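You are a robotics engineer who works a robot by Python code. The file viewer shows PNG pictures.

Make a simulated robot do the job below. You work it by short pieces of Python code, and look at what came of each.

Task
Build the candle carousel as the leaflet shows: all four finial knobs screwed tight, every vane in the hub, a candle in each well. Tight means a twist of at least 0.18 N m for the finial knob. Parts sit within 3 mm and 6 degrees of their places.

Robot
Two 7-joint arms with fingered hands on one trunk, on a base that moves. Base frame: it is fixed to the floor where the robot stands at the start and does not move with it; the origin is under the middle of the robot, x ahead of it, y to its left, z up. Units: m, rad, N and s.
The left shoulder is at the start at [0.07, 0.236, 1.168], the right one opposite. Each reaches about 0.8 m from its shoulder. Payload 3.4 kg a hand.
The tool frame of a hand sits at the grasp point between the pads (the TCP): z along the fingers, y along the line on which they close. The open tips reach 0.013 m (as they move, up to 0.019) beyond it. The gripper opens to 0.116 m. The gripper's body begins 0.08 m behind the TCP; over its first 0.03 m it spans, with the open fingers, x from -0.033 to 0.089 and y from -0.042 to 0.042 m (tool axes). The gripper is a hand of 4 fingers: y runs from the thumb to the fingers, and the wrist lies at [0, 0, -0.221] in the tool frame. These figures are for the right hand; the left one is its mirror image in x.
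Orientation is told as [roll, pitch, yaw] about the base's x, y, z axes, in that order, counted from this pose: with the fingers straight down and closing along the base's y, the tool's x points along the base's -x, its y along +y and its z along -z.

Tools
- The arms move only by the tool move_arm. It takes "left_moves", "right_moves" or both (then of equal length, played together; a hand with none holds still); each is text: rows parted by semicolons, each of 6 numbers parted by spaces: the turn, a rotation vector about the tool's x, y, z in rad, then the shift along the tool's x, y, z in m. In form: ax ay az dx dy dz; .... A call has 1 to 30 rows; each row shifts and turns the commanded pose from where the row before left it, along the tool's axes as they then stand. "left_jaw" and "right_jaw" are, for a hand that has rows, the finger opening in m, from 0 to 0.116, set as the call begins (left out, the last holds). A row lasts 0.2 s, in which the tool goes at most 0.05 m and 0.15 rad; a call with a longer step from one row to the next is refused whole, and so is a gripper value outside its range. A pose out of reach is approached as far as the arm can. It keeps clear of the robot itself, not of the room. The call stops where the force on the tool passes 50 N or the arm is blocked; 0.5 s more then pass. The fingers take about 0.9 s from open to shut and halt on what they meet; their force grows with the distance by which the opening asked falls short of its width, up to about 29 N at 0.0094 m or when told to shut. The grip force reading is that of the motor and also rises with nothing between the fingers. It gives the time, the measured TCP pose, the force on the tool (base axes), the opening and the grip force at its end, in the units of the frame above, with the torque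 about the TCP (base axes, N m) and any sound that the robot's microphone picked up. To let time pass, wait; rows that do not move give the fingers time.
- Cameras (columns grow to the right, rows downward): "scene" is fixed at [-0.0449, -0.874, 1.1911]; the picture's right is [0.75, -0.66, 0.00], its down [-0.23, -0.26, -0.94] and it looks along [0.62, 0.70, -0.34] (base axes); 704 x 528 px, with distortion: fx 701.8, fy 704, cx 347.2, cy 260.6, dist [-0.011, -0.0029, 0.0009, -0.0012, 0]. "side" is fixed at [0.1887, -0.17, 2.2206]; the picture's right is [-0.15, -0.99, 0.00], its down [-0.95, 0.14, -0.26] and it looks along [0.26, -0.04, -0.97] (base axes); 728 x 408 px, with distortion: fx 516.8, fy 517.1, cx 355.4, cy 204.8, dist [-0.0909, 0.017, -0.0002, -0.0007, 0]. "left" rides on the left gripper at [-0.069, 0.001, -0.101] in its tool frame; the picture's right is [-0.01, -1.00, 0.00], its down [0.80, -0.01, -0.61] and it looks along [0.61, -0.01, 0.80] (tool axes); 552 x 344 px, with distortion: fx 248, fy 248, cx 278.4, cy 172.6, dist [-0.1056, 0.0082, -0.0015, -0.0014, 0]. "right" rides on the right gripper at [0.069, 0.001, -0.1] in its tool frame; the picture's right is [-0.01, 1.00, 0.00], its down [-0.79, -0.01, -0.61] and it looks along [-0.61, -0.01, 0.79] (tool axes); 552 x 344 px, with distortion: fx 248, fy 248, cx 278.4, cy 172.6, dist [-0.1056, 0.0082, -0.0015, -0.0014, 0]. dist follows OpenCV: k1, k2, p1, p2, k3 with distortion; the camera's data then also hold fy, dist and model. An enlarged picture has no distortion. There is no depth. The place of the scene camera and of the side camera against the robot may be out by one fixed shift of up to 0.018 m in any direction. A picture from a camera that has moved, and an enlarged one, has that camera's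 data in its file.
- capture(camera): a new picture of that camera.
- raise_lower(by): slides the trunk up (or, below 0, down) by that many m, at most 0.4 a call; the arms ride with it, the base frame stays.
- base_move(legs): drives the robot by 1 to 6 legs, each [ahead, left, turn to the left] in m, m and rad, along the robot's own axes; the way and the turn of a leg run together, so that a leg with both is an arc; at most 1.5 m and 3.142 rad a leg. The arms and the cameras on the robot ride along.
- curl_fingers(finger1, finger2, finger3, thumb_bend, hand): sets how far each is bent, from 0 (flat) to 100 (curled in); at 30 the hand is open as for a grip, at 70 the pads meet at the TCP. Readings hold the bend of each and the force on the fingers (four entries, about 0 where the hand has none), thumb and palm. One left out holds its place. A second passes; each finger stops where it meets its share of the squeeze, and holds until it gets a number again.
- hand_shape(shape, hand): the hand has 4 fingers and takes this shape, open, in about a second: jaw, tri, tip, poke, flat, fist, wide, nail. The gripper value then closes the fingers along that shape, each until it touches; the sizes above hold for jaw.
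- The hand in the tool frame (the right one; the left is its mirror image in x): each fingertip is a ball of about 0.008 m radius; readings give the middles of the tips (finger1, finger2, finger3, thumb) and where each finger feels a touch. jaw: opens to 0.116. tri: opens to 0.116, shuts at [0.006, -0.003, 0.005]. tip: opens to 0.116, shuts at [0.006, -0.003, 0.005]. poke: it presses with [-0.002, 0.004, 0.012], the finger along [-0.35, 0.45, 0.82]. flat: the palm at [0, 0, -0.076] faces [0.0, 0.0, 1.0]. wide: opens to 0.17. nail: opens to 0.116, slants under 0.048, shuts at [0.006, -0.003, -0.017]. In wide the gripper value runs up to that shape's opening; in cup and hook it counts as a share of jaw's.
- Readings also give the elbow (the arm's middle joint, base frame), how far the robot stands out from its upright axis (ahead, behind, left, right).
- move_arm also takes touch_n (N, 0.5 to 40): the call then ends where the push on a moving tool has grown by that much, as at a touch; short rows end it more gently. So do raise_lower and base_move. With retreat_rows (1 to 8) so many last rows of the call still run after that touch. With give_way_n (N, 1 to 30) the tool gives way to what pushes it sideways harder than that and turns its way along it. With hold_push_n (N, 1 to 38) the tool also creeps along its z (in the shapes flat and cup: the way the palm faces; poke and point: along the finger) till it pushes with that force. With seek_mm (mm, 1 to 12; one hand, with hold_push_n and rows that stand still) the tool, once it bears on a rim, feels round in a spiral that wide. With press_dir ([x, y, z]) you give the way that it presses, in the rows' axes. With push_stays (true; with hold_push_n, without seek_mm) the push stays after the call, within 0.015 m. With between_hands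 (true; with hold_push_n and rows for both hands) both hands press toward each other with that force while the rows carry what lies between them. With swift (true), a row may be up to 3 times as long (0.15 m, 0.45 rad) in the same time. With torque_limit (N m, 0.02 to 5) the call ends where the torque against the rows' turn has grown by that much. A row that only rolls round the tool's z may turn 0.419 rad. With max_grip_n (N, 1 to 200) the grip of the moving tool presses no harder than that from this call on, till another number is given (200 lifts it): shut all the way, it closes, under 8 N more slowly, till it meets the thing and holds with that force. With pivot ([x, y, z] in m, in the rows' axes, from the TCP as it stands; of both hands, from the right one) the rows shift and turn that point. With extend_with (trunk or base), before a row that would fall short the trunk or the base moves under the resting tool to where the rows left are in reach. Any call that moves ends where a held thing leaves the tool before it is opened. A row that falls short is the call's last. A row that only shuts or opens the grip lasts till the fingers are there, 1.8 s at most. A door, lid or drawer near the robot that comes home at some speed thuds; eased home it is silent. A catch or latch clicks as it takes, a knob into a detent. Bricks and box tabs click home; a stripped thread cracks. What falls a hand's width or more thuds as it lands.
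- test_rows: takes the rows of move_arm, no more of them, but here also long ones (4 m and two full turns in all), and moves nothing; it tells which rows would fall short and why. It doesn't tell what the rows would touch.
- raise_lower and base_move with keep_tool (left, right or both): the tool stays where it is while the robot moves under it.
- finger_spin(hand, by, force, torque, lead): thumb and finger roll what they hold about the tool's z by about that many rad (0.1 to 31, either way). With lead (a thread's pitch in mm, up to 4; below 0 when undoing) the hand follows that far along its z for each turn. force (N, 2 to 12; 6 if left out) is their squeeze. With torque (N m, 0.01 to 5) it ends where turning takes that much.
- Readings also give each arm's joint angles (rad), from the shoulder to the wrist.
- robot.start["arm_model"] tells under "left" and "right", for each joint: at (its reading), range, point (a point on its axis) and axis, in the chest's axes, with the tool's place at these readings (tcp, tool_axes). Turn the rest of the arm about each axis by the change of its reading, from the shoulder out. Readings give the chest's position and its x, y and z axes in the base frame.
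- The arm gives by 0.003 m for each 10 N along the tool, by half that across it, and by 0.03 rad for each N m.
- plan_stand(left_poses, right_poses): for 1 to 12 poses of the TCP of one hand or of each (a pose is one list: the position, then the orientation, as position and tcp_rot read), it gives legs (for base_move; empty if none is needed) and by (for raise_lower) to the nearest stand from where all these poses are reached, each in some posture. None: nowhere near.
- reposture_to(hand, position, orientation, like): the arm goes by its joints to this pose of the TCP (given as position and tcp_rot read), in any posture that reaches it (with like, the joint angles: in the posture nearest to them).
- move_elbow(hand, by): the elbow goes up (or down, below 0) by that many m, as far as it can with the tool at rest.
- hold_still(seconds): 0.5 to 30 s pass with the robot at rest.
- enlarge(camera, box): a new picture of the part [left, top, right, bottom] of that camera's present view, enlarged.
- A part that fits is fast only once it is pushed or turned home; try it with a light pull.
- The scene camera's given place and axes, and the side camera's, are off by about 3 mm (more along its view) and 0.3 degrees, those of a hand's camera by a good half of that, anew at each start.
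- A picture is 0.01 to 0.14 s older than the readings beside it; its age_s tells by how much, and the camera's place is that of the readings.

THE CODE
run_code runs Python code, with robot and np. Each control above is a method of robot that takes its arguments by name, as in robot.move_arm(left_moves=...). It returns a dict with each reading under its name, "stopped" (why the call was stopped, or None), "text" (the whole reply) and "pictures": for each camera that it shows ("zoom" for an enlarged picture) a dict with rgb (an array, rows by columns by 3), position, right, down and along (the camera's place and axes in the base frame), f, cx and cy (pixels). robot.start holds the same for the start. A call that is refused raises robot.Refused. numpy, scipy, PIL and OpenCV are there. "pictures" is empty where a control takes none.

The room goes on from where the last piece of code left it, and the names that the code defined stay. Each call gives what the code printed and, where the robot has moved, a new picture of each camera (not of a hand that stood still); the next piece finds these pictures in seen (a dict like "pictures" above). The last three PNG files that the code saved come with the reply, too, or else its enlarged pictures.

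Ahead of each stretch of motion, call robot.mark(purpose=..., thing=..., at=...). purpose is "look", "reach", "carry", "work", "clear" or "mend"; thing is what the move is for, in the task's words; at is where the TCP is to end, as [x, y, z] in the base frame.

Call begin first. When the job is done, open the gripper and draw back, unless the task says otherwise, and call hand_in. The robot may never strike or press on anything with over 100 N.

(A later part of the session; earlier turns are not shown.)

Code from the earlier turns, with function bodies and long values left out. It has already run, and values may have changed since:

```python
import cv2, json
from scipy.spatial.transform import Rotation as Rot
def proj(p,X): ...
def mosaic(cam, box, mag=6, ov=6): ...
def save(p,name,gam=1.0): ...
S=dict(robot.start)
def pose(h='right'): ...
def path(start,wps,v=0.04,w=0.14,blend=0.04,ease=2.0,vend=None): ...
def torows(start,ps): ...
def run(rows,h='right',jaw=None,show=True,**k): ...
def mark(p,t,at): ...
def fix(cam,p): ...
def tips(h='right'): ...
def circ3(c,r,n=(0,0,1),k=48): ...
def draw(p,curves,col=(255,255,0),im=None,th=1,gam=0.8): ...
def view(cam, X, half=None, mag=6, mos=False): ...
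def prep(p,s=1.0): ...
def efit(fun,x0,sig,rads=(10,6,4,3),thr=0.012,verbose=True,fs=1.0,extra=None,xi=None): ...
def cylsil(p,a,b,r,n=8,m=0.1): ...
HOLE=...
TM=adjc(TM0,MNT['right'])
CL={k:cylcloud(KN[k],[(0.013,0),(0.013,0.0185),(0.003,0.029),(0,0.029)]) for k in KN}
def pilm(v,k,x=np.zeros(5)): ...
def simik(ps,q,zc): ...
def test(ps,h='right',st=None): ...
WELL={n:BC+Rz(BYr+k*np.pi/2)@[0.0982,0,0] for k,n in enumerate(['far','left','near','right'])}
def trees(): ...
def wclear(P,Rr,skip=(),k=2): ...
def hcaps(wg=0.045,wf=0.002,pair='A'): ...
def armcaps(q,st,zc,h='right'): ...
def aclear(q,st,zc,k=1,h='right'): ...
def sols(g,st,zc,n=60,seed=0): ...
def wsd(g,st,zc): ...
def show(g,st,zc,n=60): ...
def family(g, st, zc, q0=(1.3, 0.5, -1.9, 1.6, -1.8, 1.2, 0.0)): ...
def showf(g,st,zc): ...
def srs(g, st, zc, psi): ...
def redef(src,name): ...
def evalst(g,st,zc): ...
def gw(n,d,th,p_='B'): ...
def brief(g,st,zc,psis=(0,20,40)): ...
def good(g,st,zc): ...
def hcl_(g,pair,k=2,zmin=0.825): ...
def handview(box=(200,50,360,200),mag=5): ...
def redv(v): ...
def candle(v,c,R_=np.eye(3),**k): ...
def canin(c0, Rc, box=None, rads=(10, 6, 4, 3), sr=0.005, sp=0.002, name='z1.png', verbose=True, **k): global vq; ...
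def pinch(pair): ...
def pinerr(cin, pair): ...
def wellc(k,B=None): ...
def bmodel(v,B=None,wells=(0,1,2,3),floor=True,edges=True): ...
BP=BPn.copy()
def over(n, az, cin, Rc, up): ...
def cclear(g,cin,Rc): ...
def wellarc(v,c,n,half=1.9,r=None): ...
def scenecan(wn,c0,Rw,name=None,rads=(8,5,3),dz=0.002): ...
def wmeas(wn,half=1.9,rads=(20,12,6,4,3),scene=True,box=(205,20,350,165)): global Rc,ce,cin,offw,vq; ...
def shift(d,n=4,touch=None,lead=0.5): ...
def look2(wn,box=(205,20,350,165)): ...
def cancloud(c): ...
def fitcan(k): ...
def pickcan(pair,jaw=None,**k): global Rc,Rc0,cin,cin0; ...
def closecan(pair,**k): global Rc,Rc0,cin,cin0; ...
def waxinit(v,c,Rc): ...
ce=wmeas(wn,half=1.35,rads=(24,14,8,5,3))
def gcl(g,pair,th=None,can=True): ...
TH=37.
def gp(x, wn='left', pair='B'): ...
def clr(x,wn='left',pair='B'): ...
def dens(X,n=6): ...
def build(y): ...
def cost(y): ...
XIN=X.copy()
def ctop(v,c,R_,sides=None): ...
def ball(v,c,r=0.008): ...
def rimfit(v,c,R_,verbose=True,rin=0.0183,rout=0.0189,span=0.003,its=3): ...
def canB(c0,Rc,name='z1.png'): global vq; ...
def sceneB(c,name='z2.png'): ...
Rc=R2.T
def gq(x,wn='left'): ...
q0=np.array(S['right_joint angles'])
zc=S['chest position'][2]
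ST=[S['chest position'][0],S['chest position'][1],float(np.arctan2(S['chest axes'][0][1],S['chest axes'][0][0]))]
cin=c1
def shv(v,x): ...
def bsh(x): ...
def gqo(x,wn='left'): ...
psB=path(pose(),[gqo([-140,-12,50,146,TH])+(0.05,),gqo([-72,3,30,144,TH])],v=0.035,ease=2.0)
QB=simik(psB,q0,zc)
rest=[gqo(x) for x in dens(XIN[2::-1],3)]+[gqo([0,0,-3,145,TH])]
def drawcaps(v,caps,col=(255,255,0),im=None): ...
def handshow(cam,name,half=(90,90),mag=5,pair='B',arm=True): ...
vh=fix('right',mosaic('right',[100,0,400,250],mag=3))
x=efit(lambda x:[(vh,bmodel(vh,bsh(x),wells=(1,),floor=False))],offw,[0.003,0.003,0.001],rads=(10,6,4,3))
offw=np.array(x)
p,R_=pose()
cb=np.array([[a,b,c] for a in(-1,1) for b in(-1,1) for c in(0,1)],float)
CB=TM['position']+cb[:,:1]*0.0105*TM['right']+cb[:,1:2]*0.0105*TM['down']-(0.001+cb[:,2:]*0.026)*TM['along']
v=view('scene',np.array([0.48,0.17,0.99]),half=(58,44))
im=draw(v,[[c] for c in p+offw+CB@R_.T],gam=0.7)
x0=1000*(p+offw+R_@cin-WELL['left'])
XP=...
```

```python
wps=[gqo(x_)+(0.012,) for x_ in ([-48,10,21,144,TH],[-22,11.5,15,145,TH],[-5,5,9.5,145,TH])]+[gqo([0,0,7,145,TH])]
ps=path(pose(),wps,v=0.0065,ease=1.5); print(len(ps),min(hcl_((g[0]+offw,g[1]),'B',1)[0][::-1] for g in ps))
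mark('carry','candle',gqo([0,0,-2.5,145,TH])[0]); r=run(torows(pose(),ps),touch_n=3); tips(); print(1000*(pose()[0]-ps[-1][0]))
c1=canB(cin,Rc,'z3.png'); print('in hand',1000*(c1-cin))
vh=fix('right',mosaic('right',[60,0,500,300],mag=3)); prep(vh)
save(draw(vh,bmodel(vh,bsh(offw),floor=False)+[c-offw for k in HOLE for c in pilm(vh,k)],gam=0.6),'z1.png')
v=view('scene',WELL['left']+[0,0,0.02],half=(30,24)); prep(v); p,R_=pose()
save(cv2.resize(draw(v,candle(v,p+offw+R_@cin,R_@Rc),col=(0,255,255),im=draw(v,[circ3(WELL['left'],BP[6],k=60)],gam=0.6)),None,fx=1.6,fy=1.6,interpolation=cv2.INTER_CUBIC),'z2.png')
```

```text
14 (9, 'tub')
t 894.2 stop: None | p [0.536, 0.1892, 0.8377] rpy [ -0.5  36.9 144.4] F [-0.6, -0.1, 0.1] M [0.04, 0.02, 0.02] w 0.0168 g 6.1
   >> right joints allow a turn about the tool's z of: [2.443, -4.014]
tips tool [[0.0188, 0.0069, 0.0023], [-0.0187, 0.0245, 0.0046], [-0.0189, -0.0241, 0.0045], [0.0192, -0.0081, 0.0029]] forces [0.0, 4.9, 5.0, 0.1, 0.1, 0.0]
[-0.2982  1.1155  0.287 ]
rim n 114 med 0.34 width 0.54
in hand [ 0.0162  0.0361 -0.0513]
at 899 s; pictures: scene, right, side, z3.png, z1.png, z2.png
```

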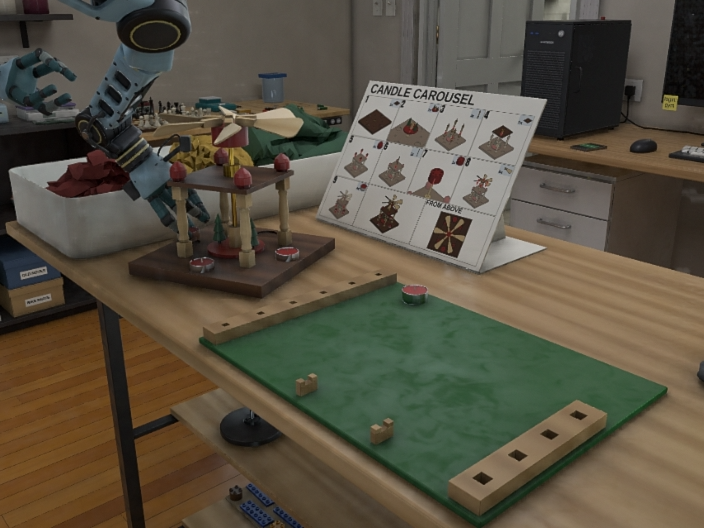

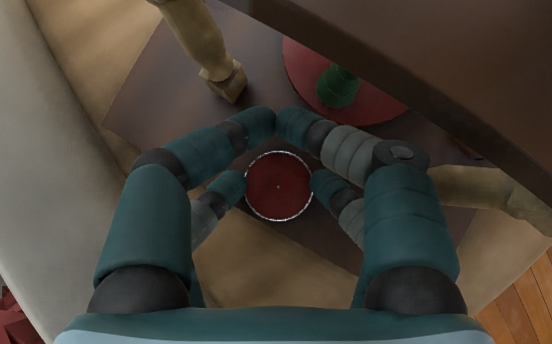

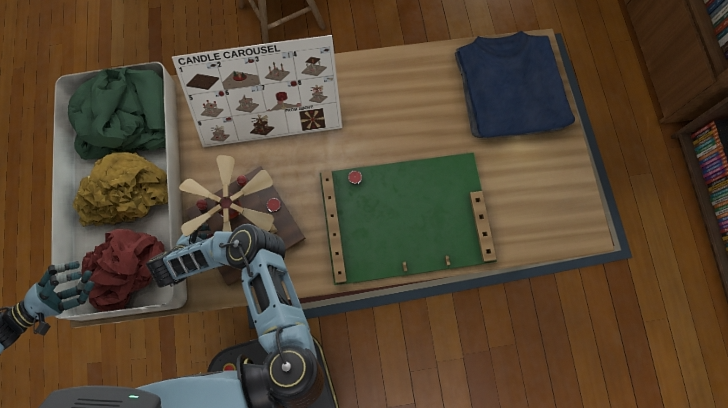

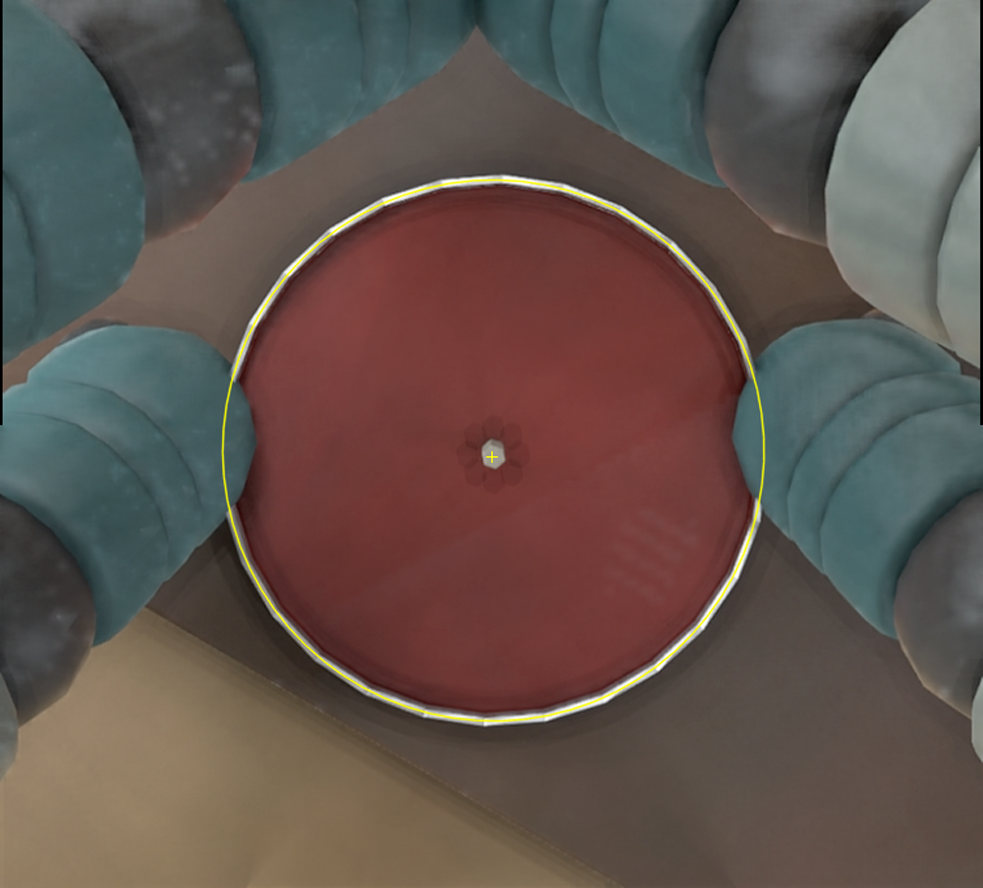

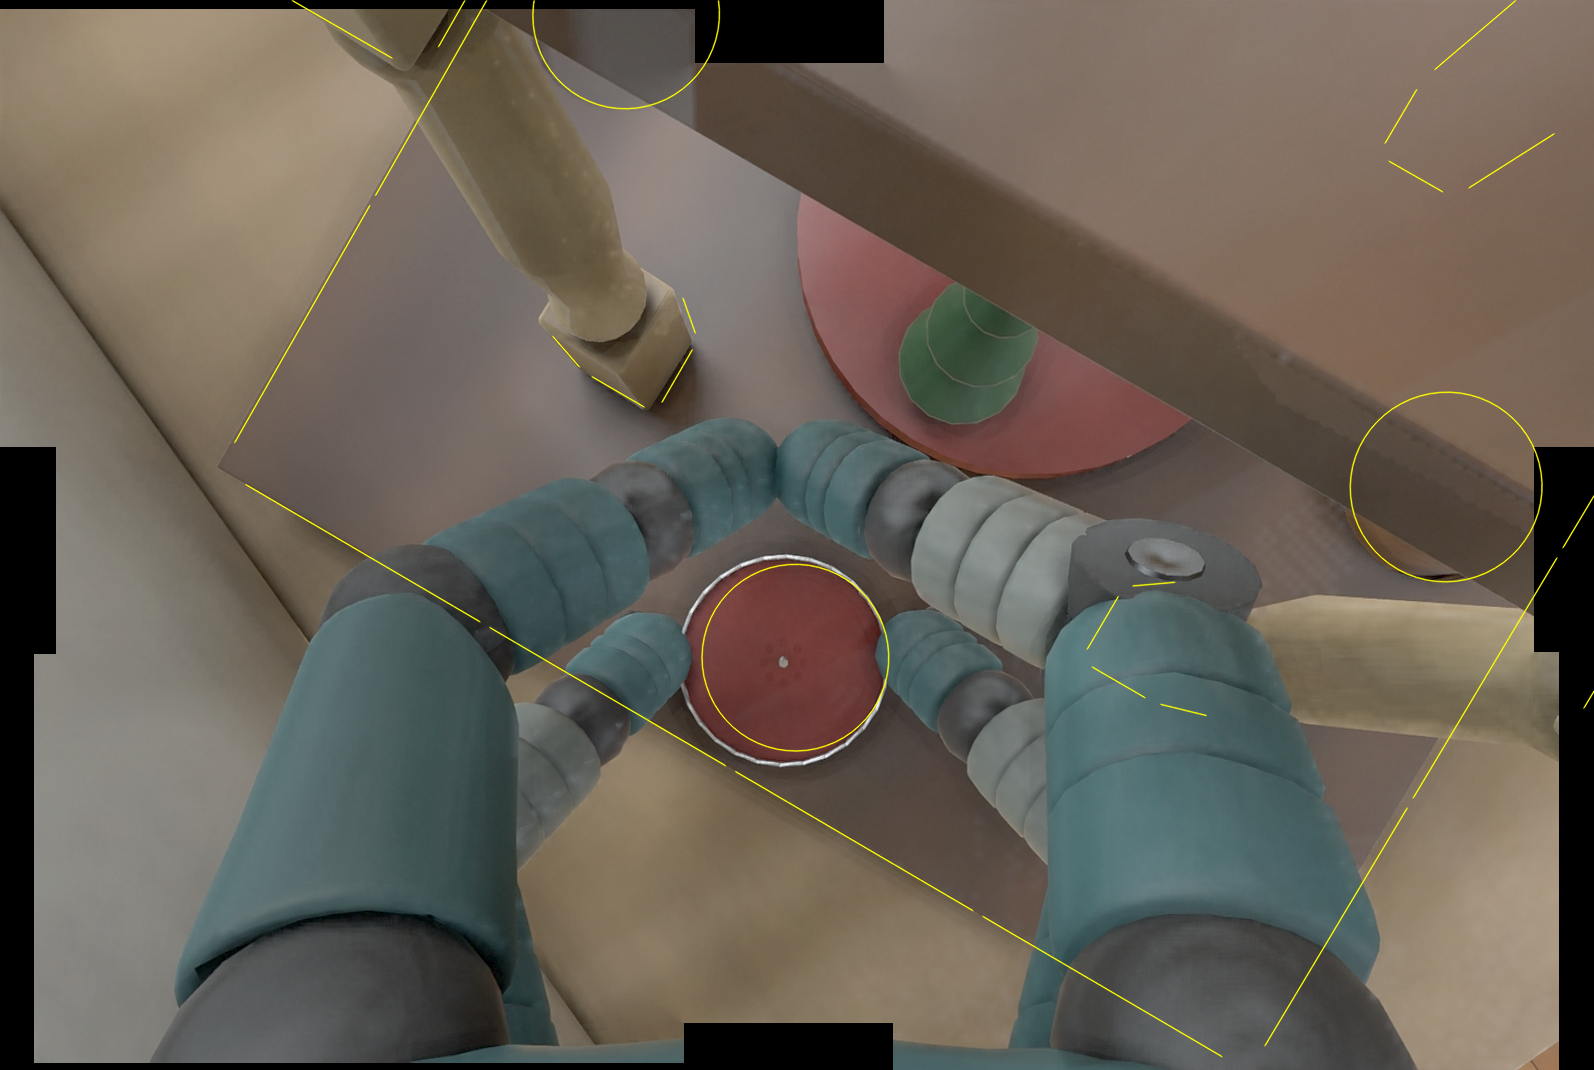

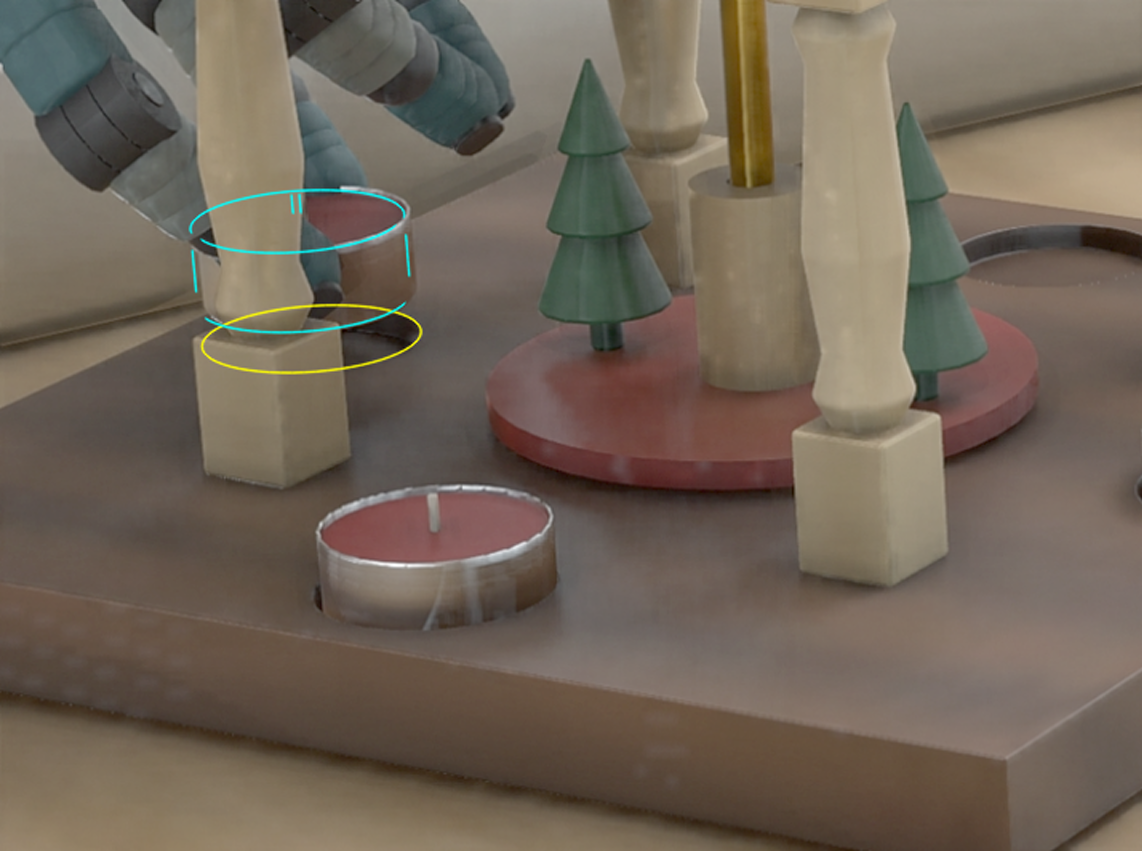

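```python
def wmB(wn,box=(80,20,480,290),wells=(),pil=(),scene=True):
    global cin,ce,offw,vh
    cin=canB(cin,Rc,None); p,R_=pose(); vh=fix('right',mosaic('right',list(box),mag=4)); prep(vh); w0=WELL[wn]
    def M(x):
        Q=Rot.from_rotvec(x[3:]).as_matrix(); cur=bmodel(vh,wells=wells,floor=False)+[c for k in pil for c in pilm(vh,k)]
        return [w0+(c-w0)@Q.T-x[:3] for c in cur]
    x=efit(lambda x:[(vh,M(x))],np.r_[offw,0,0,0],[0.002,0.002,0.001,0.003,0.003,0.005],rads=(12,6,4,3)); offw=x[:3].copy()
    ce=p+offw+R_@cin-w0; print('hand cam: candle - well',np.round(1000*ce,2),'offw',np.round(1000*offw,2),'rot',np.round(np.degrees(x[3:]),2))
    save(cv2.resize(draw(vh,M(x),gam=0.6),None,fx=0.75,fy=0.75,interpolation=cv2.INTER_AREA),'z1.png')
    if scene:
        r_,xc,xw=scenecan(wn,w0+ce,R_@Rc,'z2.png',rads=(6,4,3),dz=0.001); print('scene: lateral dir',np.round(r_[:2],2),'lateral',round(1000*(ce@r_+xc[0]),2),'height',round(1000*(ce[2]+xc[1]),2),'corr',np.round(1000*xc,2),'well shift',np.round(1000*xw,2))
    return ce
ce=wmB('left')
```

```text
rim n 115 med 0.34 width 0.54
fit n 39 med|r| 0.09 inl 0.97 x [-0.0027  0.0009 -0.0022  0.0001 -0.0002 -0.0001] sd [0.0003 0.0001 0.0001 0.0023 0.0029 0.001 ]
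hand cam: candle - well [-1.28  0.64  8.07] offw [-2.68  0.92 -2.17] rot [ 0.01 -0.01 -0.  ]
scene: lateral dir [ 0.88 -0.47] lateral 0.26 height 7.67 corr [ 1.69 -0.41] well shift [-0.18 -0.02]
at 906 s; pictures: z1.png, z2.png
```

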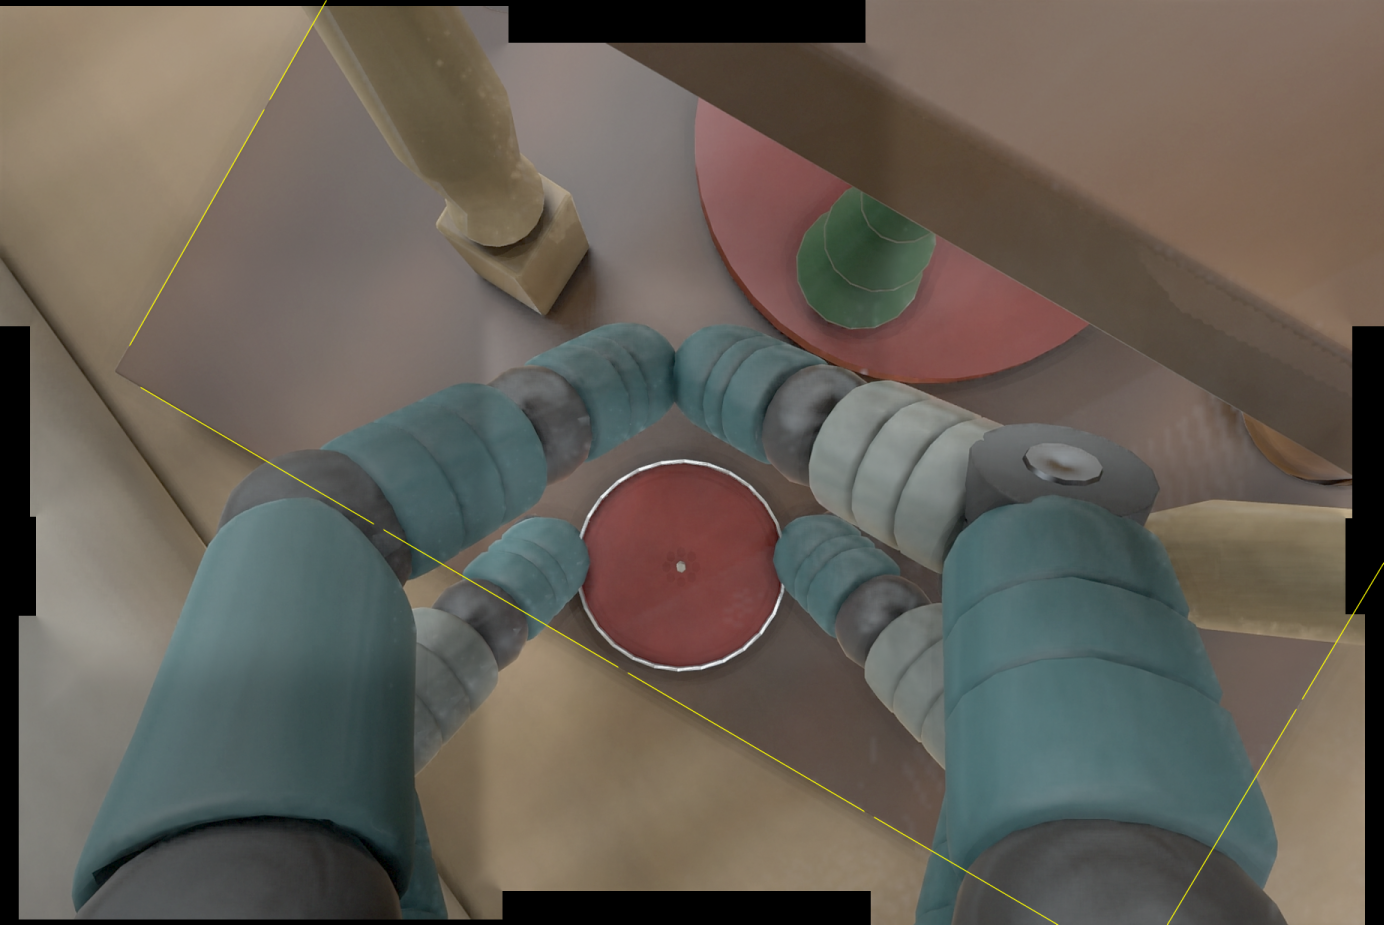

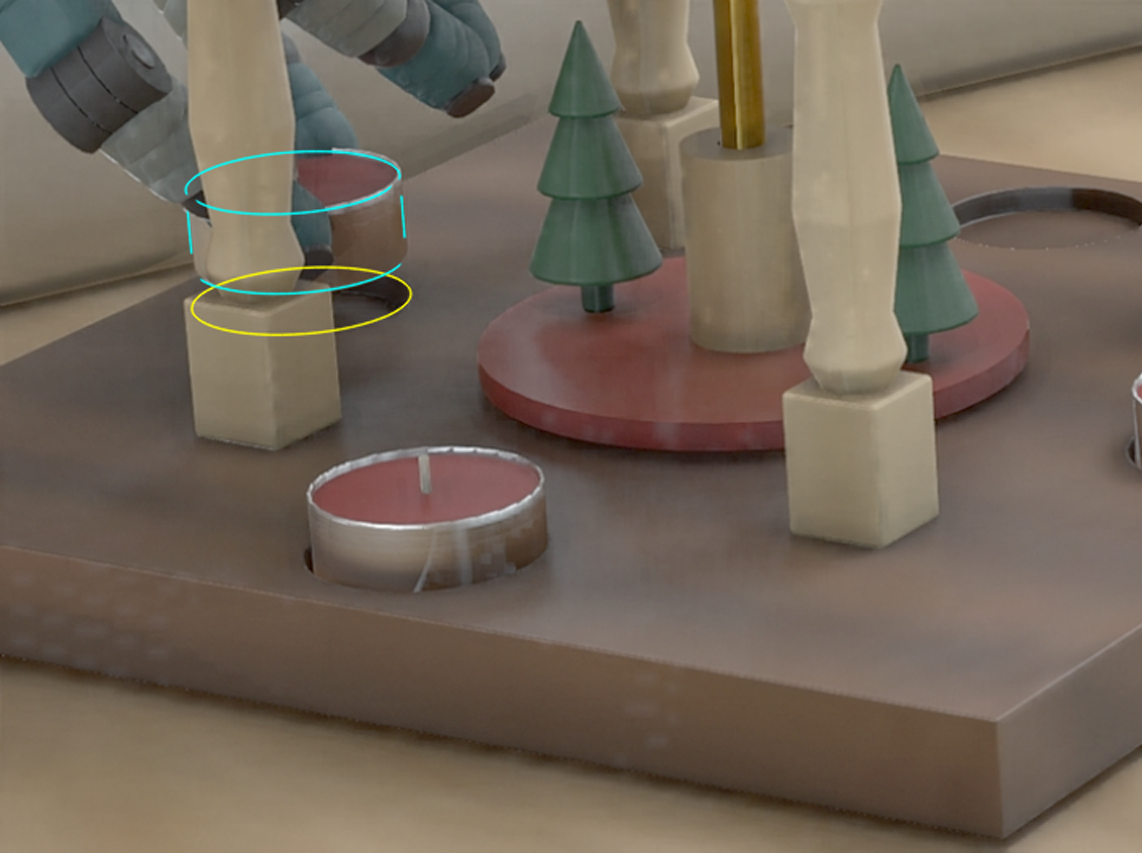

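```python
p,R_=pose(); print({k:np.round(HOLE[k],3) for k in HOLE})
kf=max(HOLE,key=lambda k:HOLE[k][1]); w0=WELL['left']
def M(x,edges=True,pil=True):
    Q=Rot.from_rotvec(x[3:]).as_matrix(); cur=(bmodel(vh,wells=(),floor=False) if edges else [])+([c for c in pilm(vh,kf) if c[:,2].max()<0.83] if pil else [])
    return [w0+(c-w0)@Q.T-x[:3] for c in cur]
for sr in (0.003,0.02):
    x=efit(lambda x:[(vh,M(x))],np.r_[offw,0,0,0],[0.002,0.002,0.002,sr,sr,0.005],rads=(12,6,4,3)); print(np.round(1000*(p+x[:3]+R_@cin-w0),2),np.degrees(x[3:]))
im=draw(vh,M(x),gam=0.6); im=draw(vh,M(np.r_[offw,0,0,0]),col=(0,255,255),im=im)
crops=[im[220:480,540:840],im[330:590,100:400],im[0:260,230:530],im[800:1060,1545:1845],im[850:1110,750:1050]]
save(cv2.resize(np.vstack([np.hstack(crops[:3]),np.hstack(crops[3:]+[crops[4]*0])]),None,fx=1.6,fy=1.6,interpolation=cv2.INTER_CUBIC),'z1.png')
vs=[view('scene',w0+[0,0,0.012],half=(30,24)) for _ in range(4)]; v=dict(vs[0]); v['rgb']=np.mean([u['rgb'] for u in vs],0).astype(np.uint8)
u=proj(v,w0+[0,0,0.01])[0].astype(int); a=(255*(v['rgb']/255.)**0.55).astype(np.uint8)[u[1]-75:u[1]+75,u[0]-100:u[0]+100]
save(cv2.resize(a,None,fx=6,fy=6,interpolation=cv2.INTER_CUBIC),'z2.png')
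```

```text
{'A': array([0.484, 0.138, 0.801]), 'B': array([0.533, 0.028, 0.801]), 'C': array([0.594, 0.187, 0.801]), 'D': array([0.643, 0.077, 0.801])}
fit n 71 med|r| 0.38 inl 0.8 x [-0.0029  0.0009 -0.0022 -0.0006  0.0016 -0.0005] sd [0.0001 0.0001 0.0001 0.002  0.0017 0.0009]
[-1.5   0.58  8.09] [-0.0327  0.0945 -0.0299]
fit n 72 med|r| 0.4 inl 0.82 x [-0.003   0.0009 -0.0022 -0.0004  0.0026 -0.0006] sd [0.0001 0.0001 0.0001 0.0032 0.0025 0.001 ]
[-1.57  0.57  8.07] [-0.023   0.1514 -0.0366]
at 909 s; pictures: z1.png, z2.png
```

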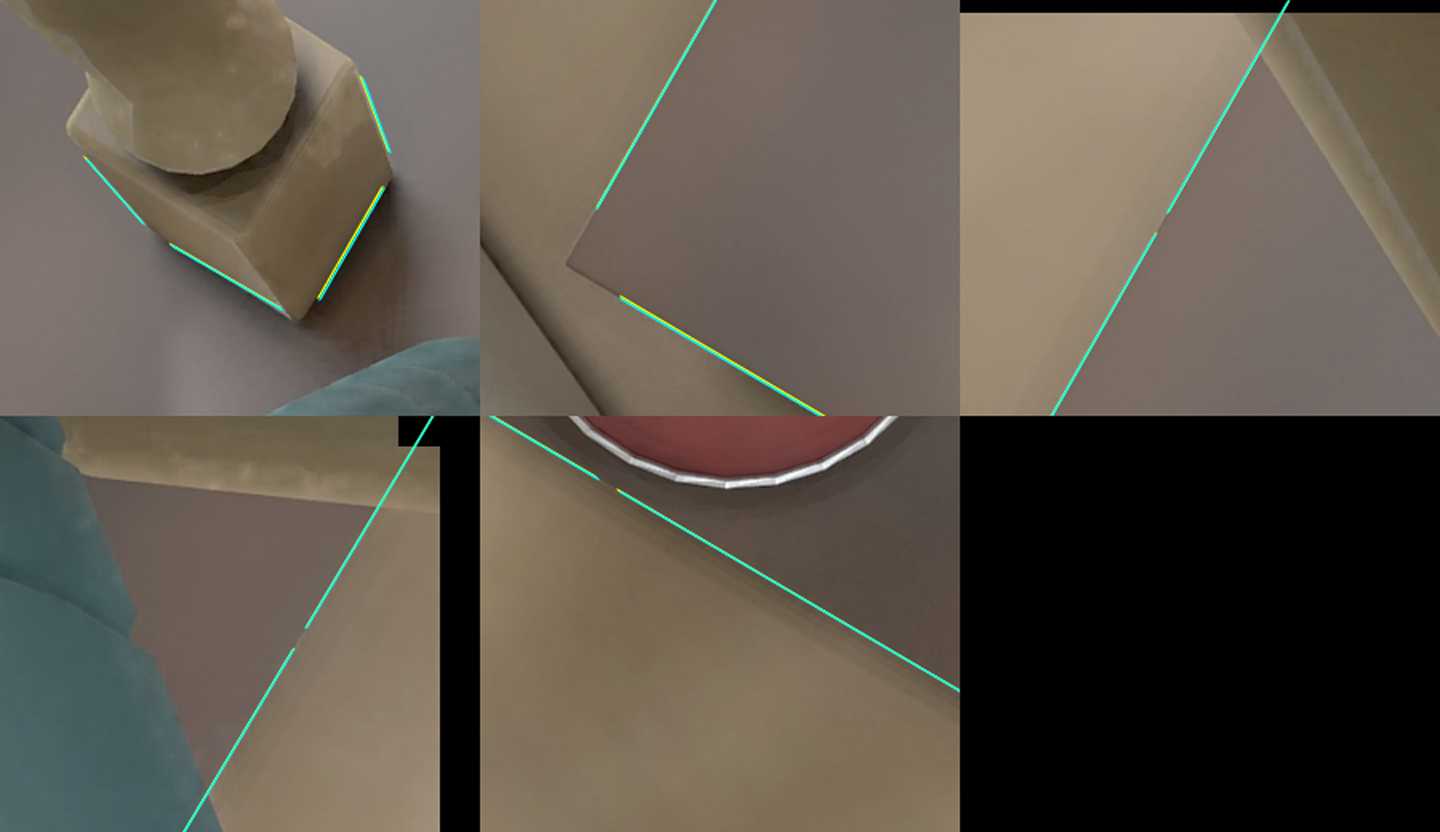

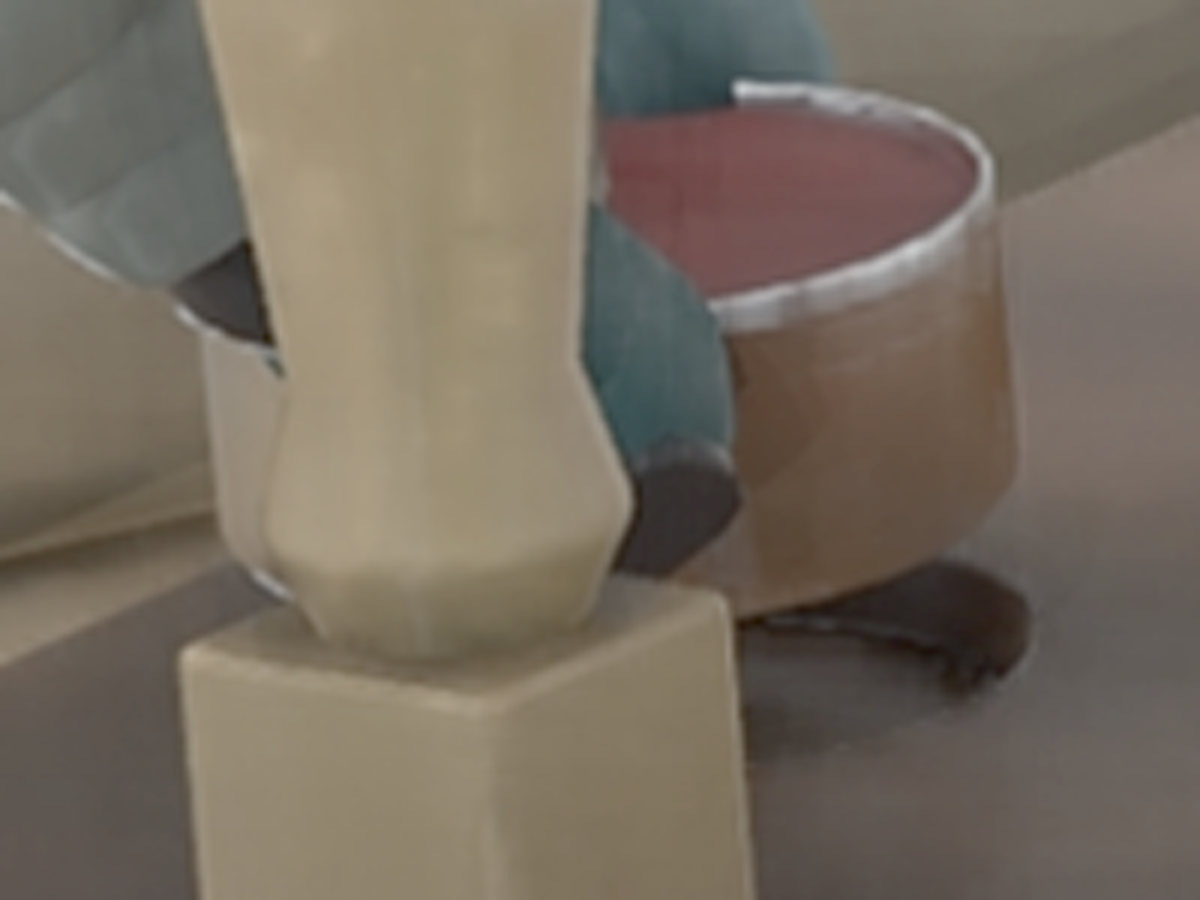

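```python
print('cam pos diff',1000*(R_.T@(vh['position']-p)-TM['position']),'along diff',R_.T@vh['along']-TM['along'],'right diff',R_.T@vh['right']-TM['right'])
cw=rimfit(vh,p+R_@cin,R_@Rc,rin=0.0185,rout=0.019); print(1000*(cw-p-R_@cin))
print('candle - well',1000*(cw+offw-w0),1000*(cw+x[:3]-w0), 'lateral',1000*(cw+offw-w0)@[0.88,-0.47,0])
```

```text
cam pos diff [ 0.8765 -1.2352  0.9241] along diff [ 0.0021 -0.0005  0.0016] right diff [-0.0007 -0.      0.0001]
rim n 114 med 0.29 width 0.54
[ 2.0959  0.1121 -0.134 ]
candle - well [0.8174 0.7481 7.9408] [0.5224 0.6811 7.9405] lateral 0.3676560214974073
at 909 s; pictures: none, as the robot has not moved
```

```python
def wmB(wn,box=(80,20,480,290),wells=(),pil=(),scene=True):
    global ce,offv,vh
    p,R_=pose(); vh=fix('right',mosaic('right',list(box),mag=4)); prep(vh); w0=WELL[wn]
    Rcam=np.c_[vh['right'],vh['down'],vh['along']]@np.c_[TM['right'],TM['down'],TM['along']].T
    c0=vh['position']+Rcam@(cin-TM['position']); cw=rimfit(vh,c0,R_@Rc,rin=0.0185,rout=0.019); print('in hand change',np.round(1000*(cw-c0),2))
    def M(x):
        Q=Rot.from_rotvec(x[3:]).as_matrix(); cur=bmodel(vh,wells=wells,floor=False)+[c for k in pil for c in pilm(vh,k) if c[:,2].max()<0.83]
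        return [w0+(c-w0)@Q.T-x[:3] for c in cur]
    x=efit(lambda x:[(vh,M(x))],np.r_[offv,0,0,0],[0.002,0.002,0.001,0.003,0.003,0.005],rads=(12,6,4,3)); offv=x[:3].copy()
    ce=cw+offv-w0; print('hand cam: candle - well',np.round(1000*ce,2),'rot',np.round(np.degrees(x[3:]),2))
    save(cv2.resize(draw(vh,M(x),gam=0.6),None,fx=0.6,fy=0.6,interpolation=cv2.INTER_AREA),'z1.png')
    if scene:
        r_,xc,xw=scenecan(wn,w0+ce,R_@Rc,None,rads=(6,4,3),dz=0.001); print('scene: lateral dir',np.round(r_[:2],2),'lateral',round(1000*(ce@r_+xc[0]),2),'(hand',round(1000*ce@r_,2),') height',round(1000*(ce[2]+xc[1]),2)); szoom(wn)
    return ce
def szoom(wn,name='z2.png'):
    w0=WELL[wn]; vs=[view('scene',w0+[0,0,0.012],half=(30,24)) for _ in range(3)]; v=dict(vs[0]); im=np.mean([u['rgb'] for u in vs],0)
    u=proj(v,w0+[0,0,0.01])[0].astype(int); a=(255*(im/255.)**0.55).astype(np.uint8)[u[1]-75:u[1]+75,u[0]-100:u[0]+100]; save(cv2.resize(a,None,fx=5,fy=5,interpolation=cv2.INTER_CUBIC),name)
offv=offw.copy()
shift([-0.65,-0.7,-5.8],n=4,touch=2); ce=wmB('left',pil=('C',))
```

```text
t 912.1 stop: None | p [0.5352, 0.1886, 0.8317] rpy [ -0.5  36.9 144.4] F [-0.7, -0.4, -0.2] M [-0.01, 0.02, 0.01] w 0.0168 g 5.7
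   >> right joints allow a turn about the tool's z of: [2.443, -3.84]
rim n 114 med 0.23 width 0.54
in hand change [-0.01  0.02  0.02]
fit n 73 med|r| 0.43 inl 0.85 x [-0.002   0.0008 -0.0032 -0.0012  0.0027 -0.0009] sd [0.0001 0.0001 0.0001 0.0019 0.0016 0.0008]
hand cam: candle - well [ 0.75 -0.19  2.07] rot [-0.07  0.15 -0.05]
scene: lateral dir [ 0.88 -0.47] lateral 0.99 (hand 0.75 ) height 2.29
at 917 s; pictures: scene, right, side, z1.png, z2.png
```

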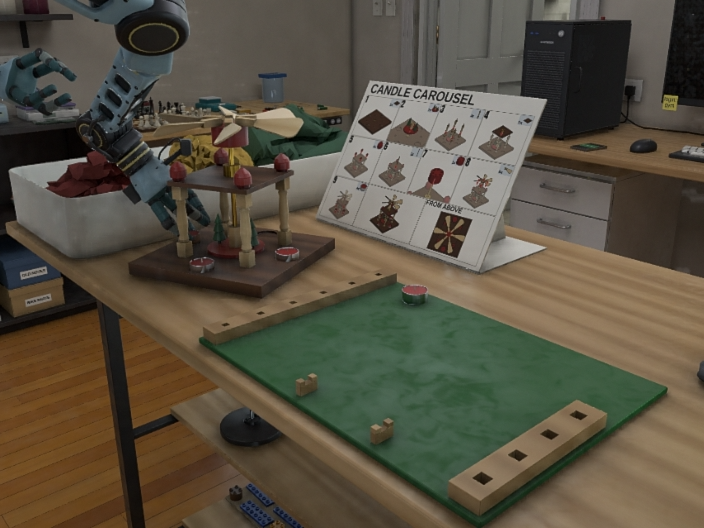

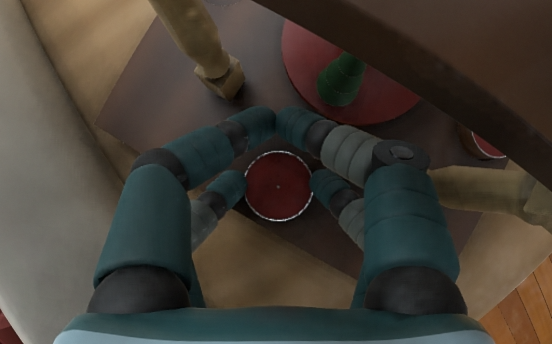

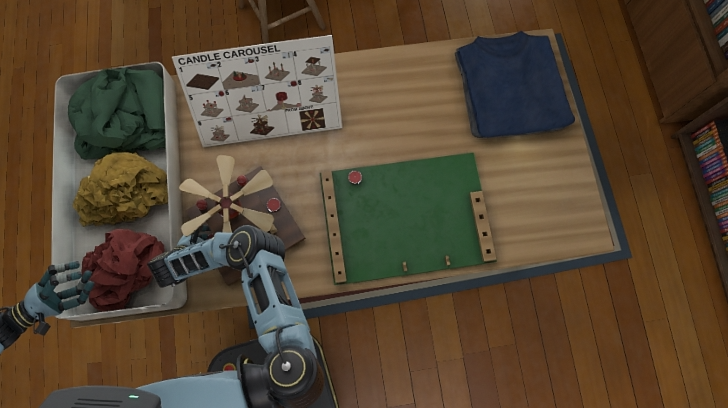

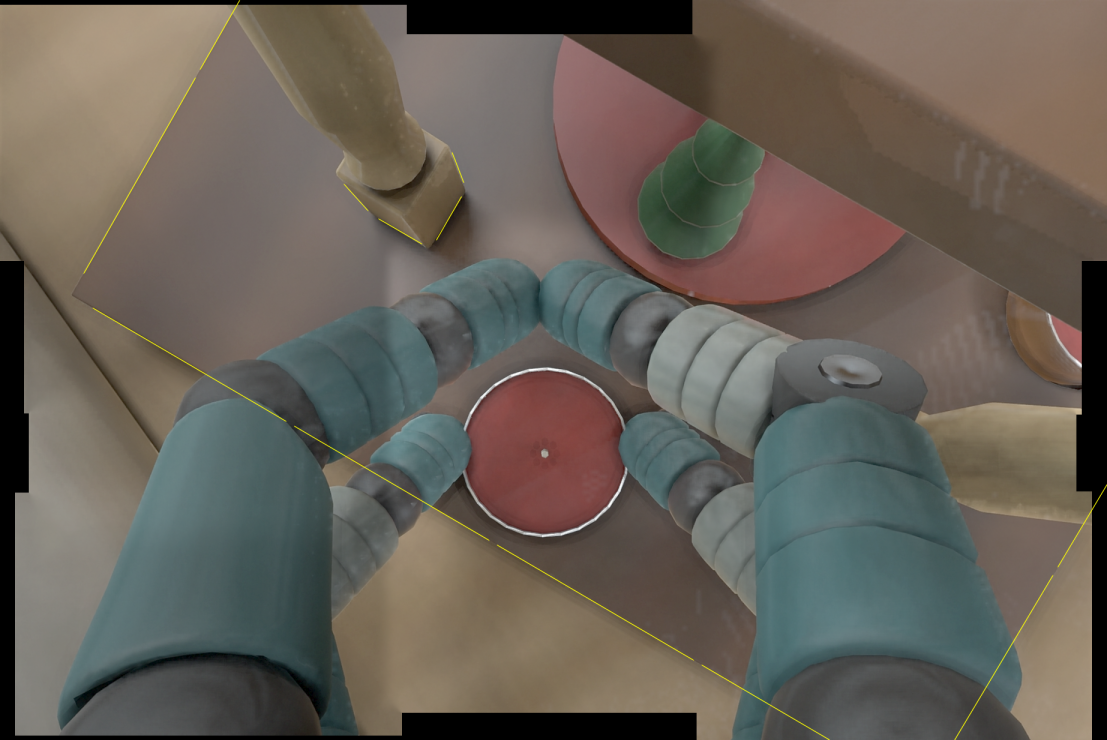

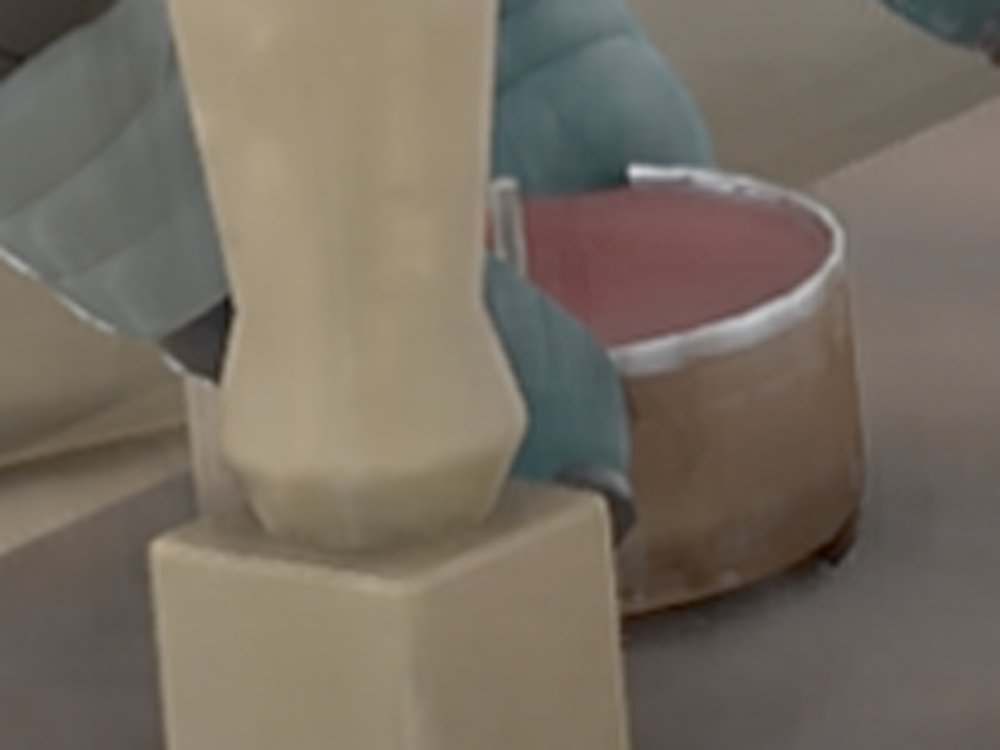

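```python
shift([-1.1,0.35,-4.4],n=4,touch=2,lead=0.35); tips(); ce=wmB('left',pil=('C',)); c1=canB(cin,Rc,'z3.png'); print(1000*(c1-cin))
```

```text
t 920.2 stop: None | p [0.5345, 0.1884, 0.8272] rpy [ -0.3  36.9 144.4] F [-0.5, -0.2, 0.5] M [-0.01, 0.03, 0.03] w 0.0168 g 5.8
   >> right joints allow a turn about the tool's z of: [2.443, -3.84]
tips tool [[0.0188, 0.0069, 0.0023], [-0.0187, 0.0245, 0.0046], [-0.0189, -0.0241, 0.0045], [0.0192, -0.0081, 0.0029]] forces [0.1, 5.7, 4.9, 0.0, 0.0, 0.0]
rim n 114 med 0.28 width 0.54
in hand change [-0.01 -0.02  0.09]
fit n 64 med|r| 0.27 inl 0.89 x [-0.0018  0.0017 -0.0026  0.0006  0.0019  0.001 ] sd [0.0001 0.0001 0.0001 0.0019 0.0016 0.0008]
hand cam: candle - well [-0.78 -0.35 -2.52] rot [0.03 0.11 0.06]
scene: lateral dir [ 0.88 -0.47] lateral -0.37 (hand -0.53 ) height -2.18
rim n 114 med 0.33 width 0.54
[-0.0069  0.014   0.0075]
at 926 s; pictures: scene, right, side, z1.png, z2.png, z3.png
```

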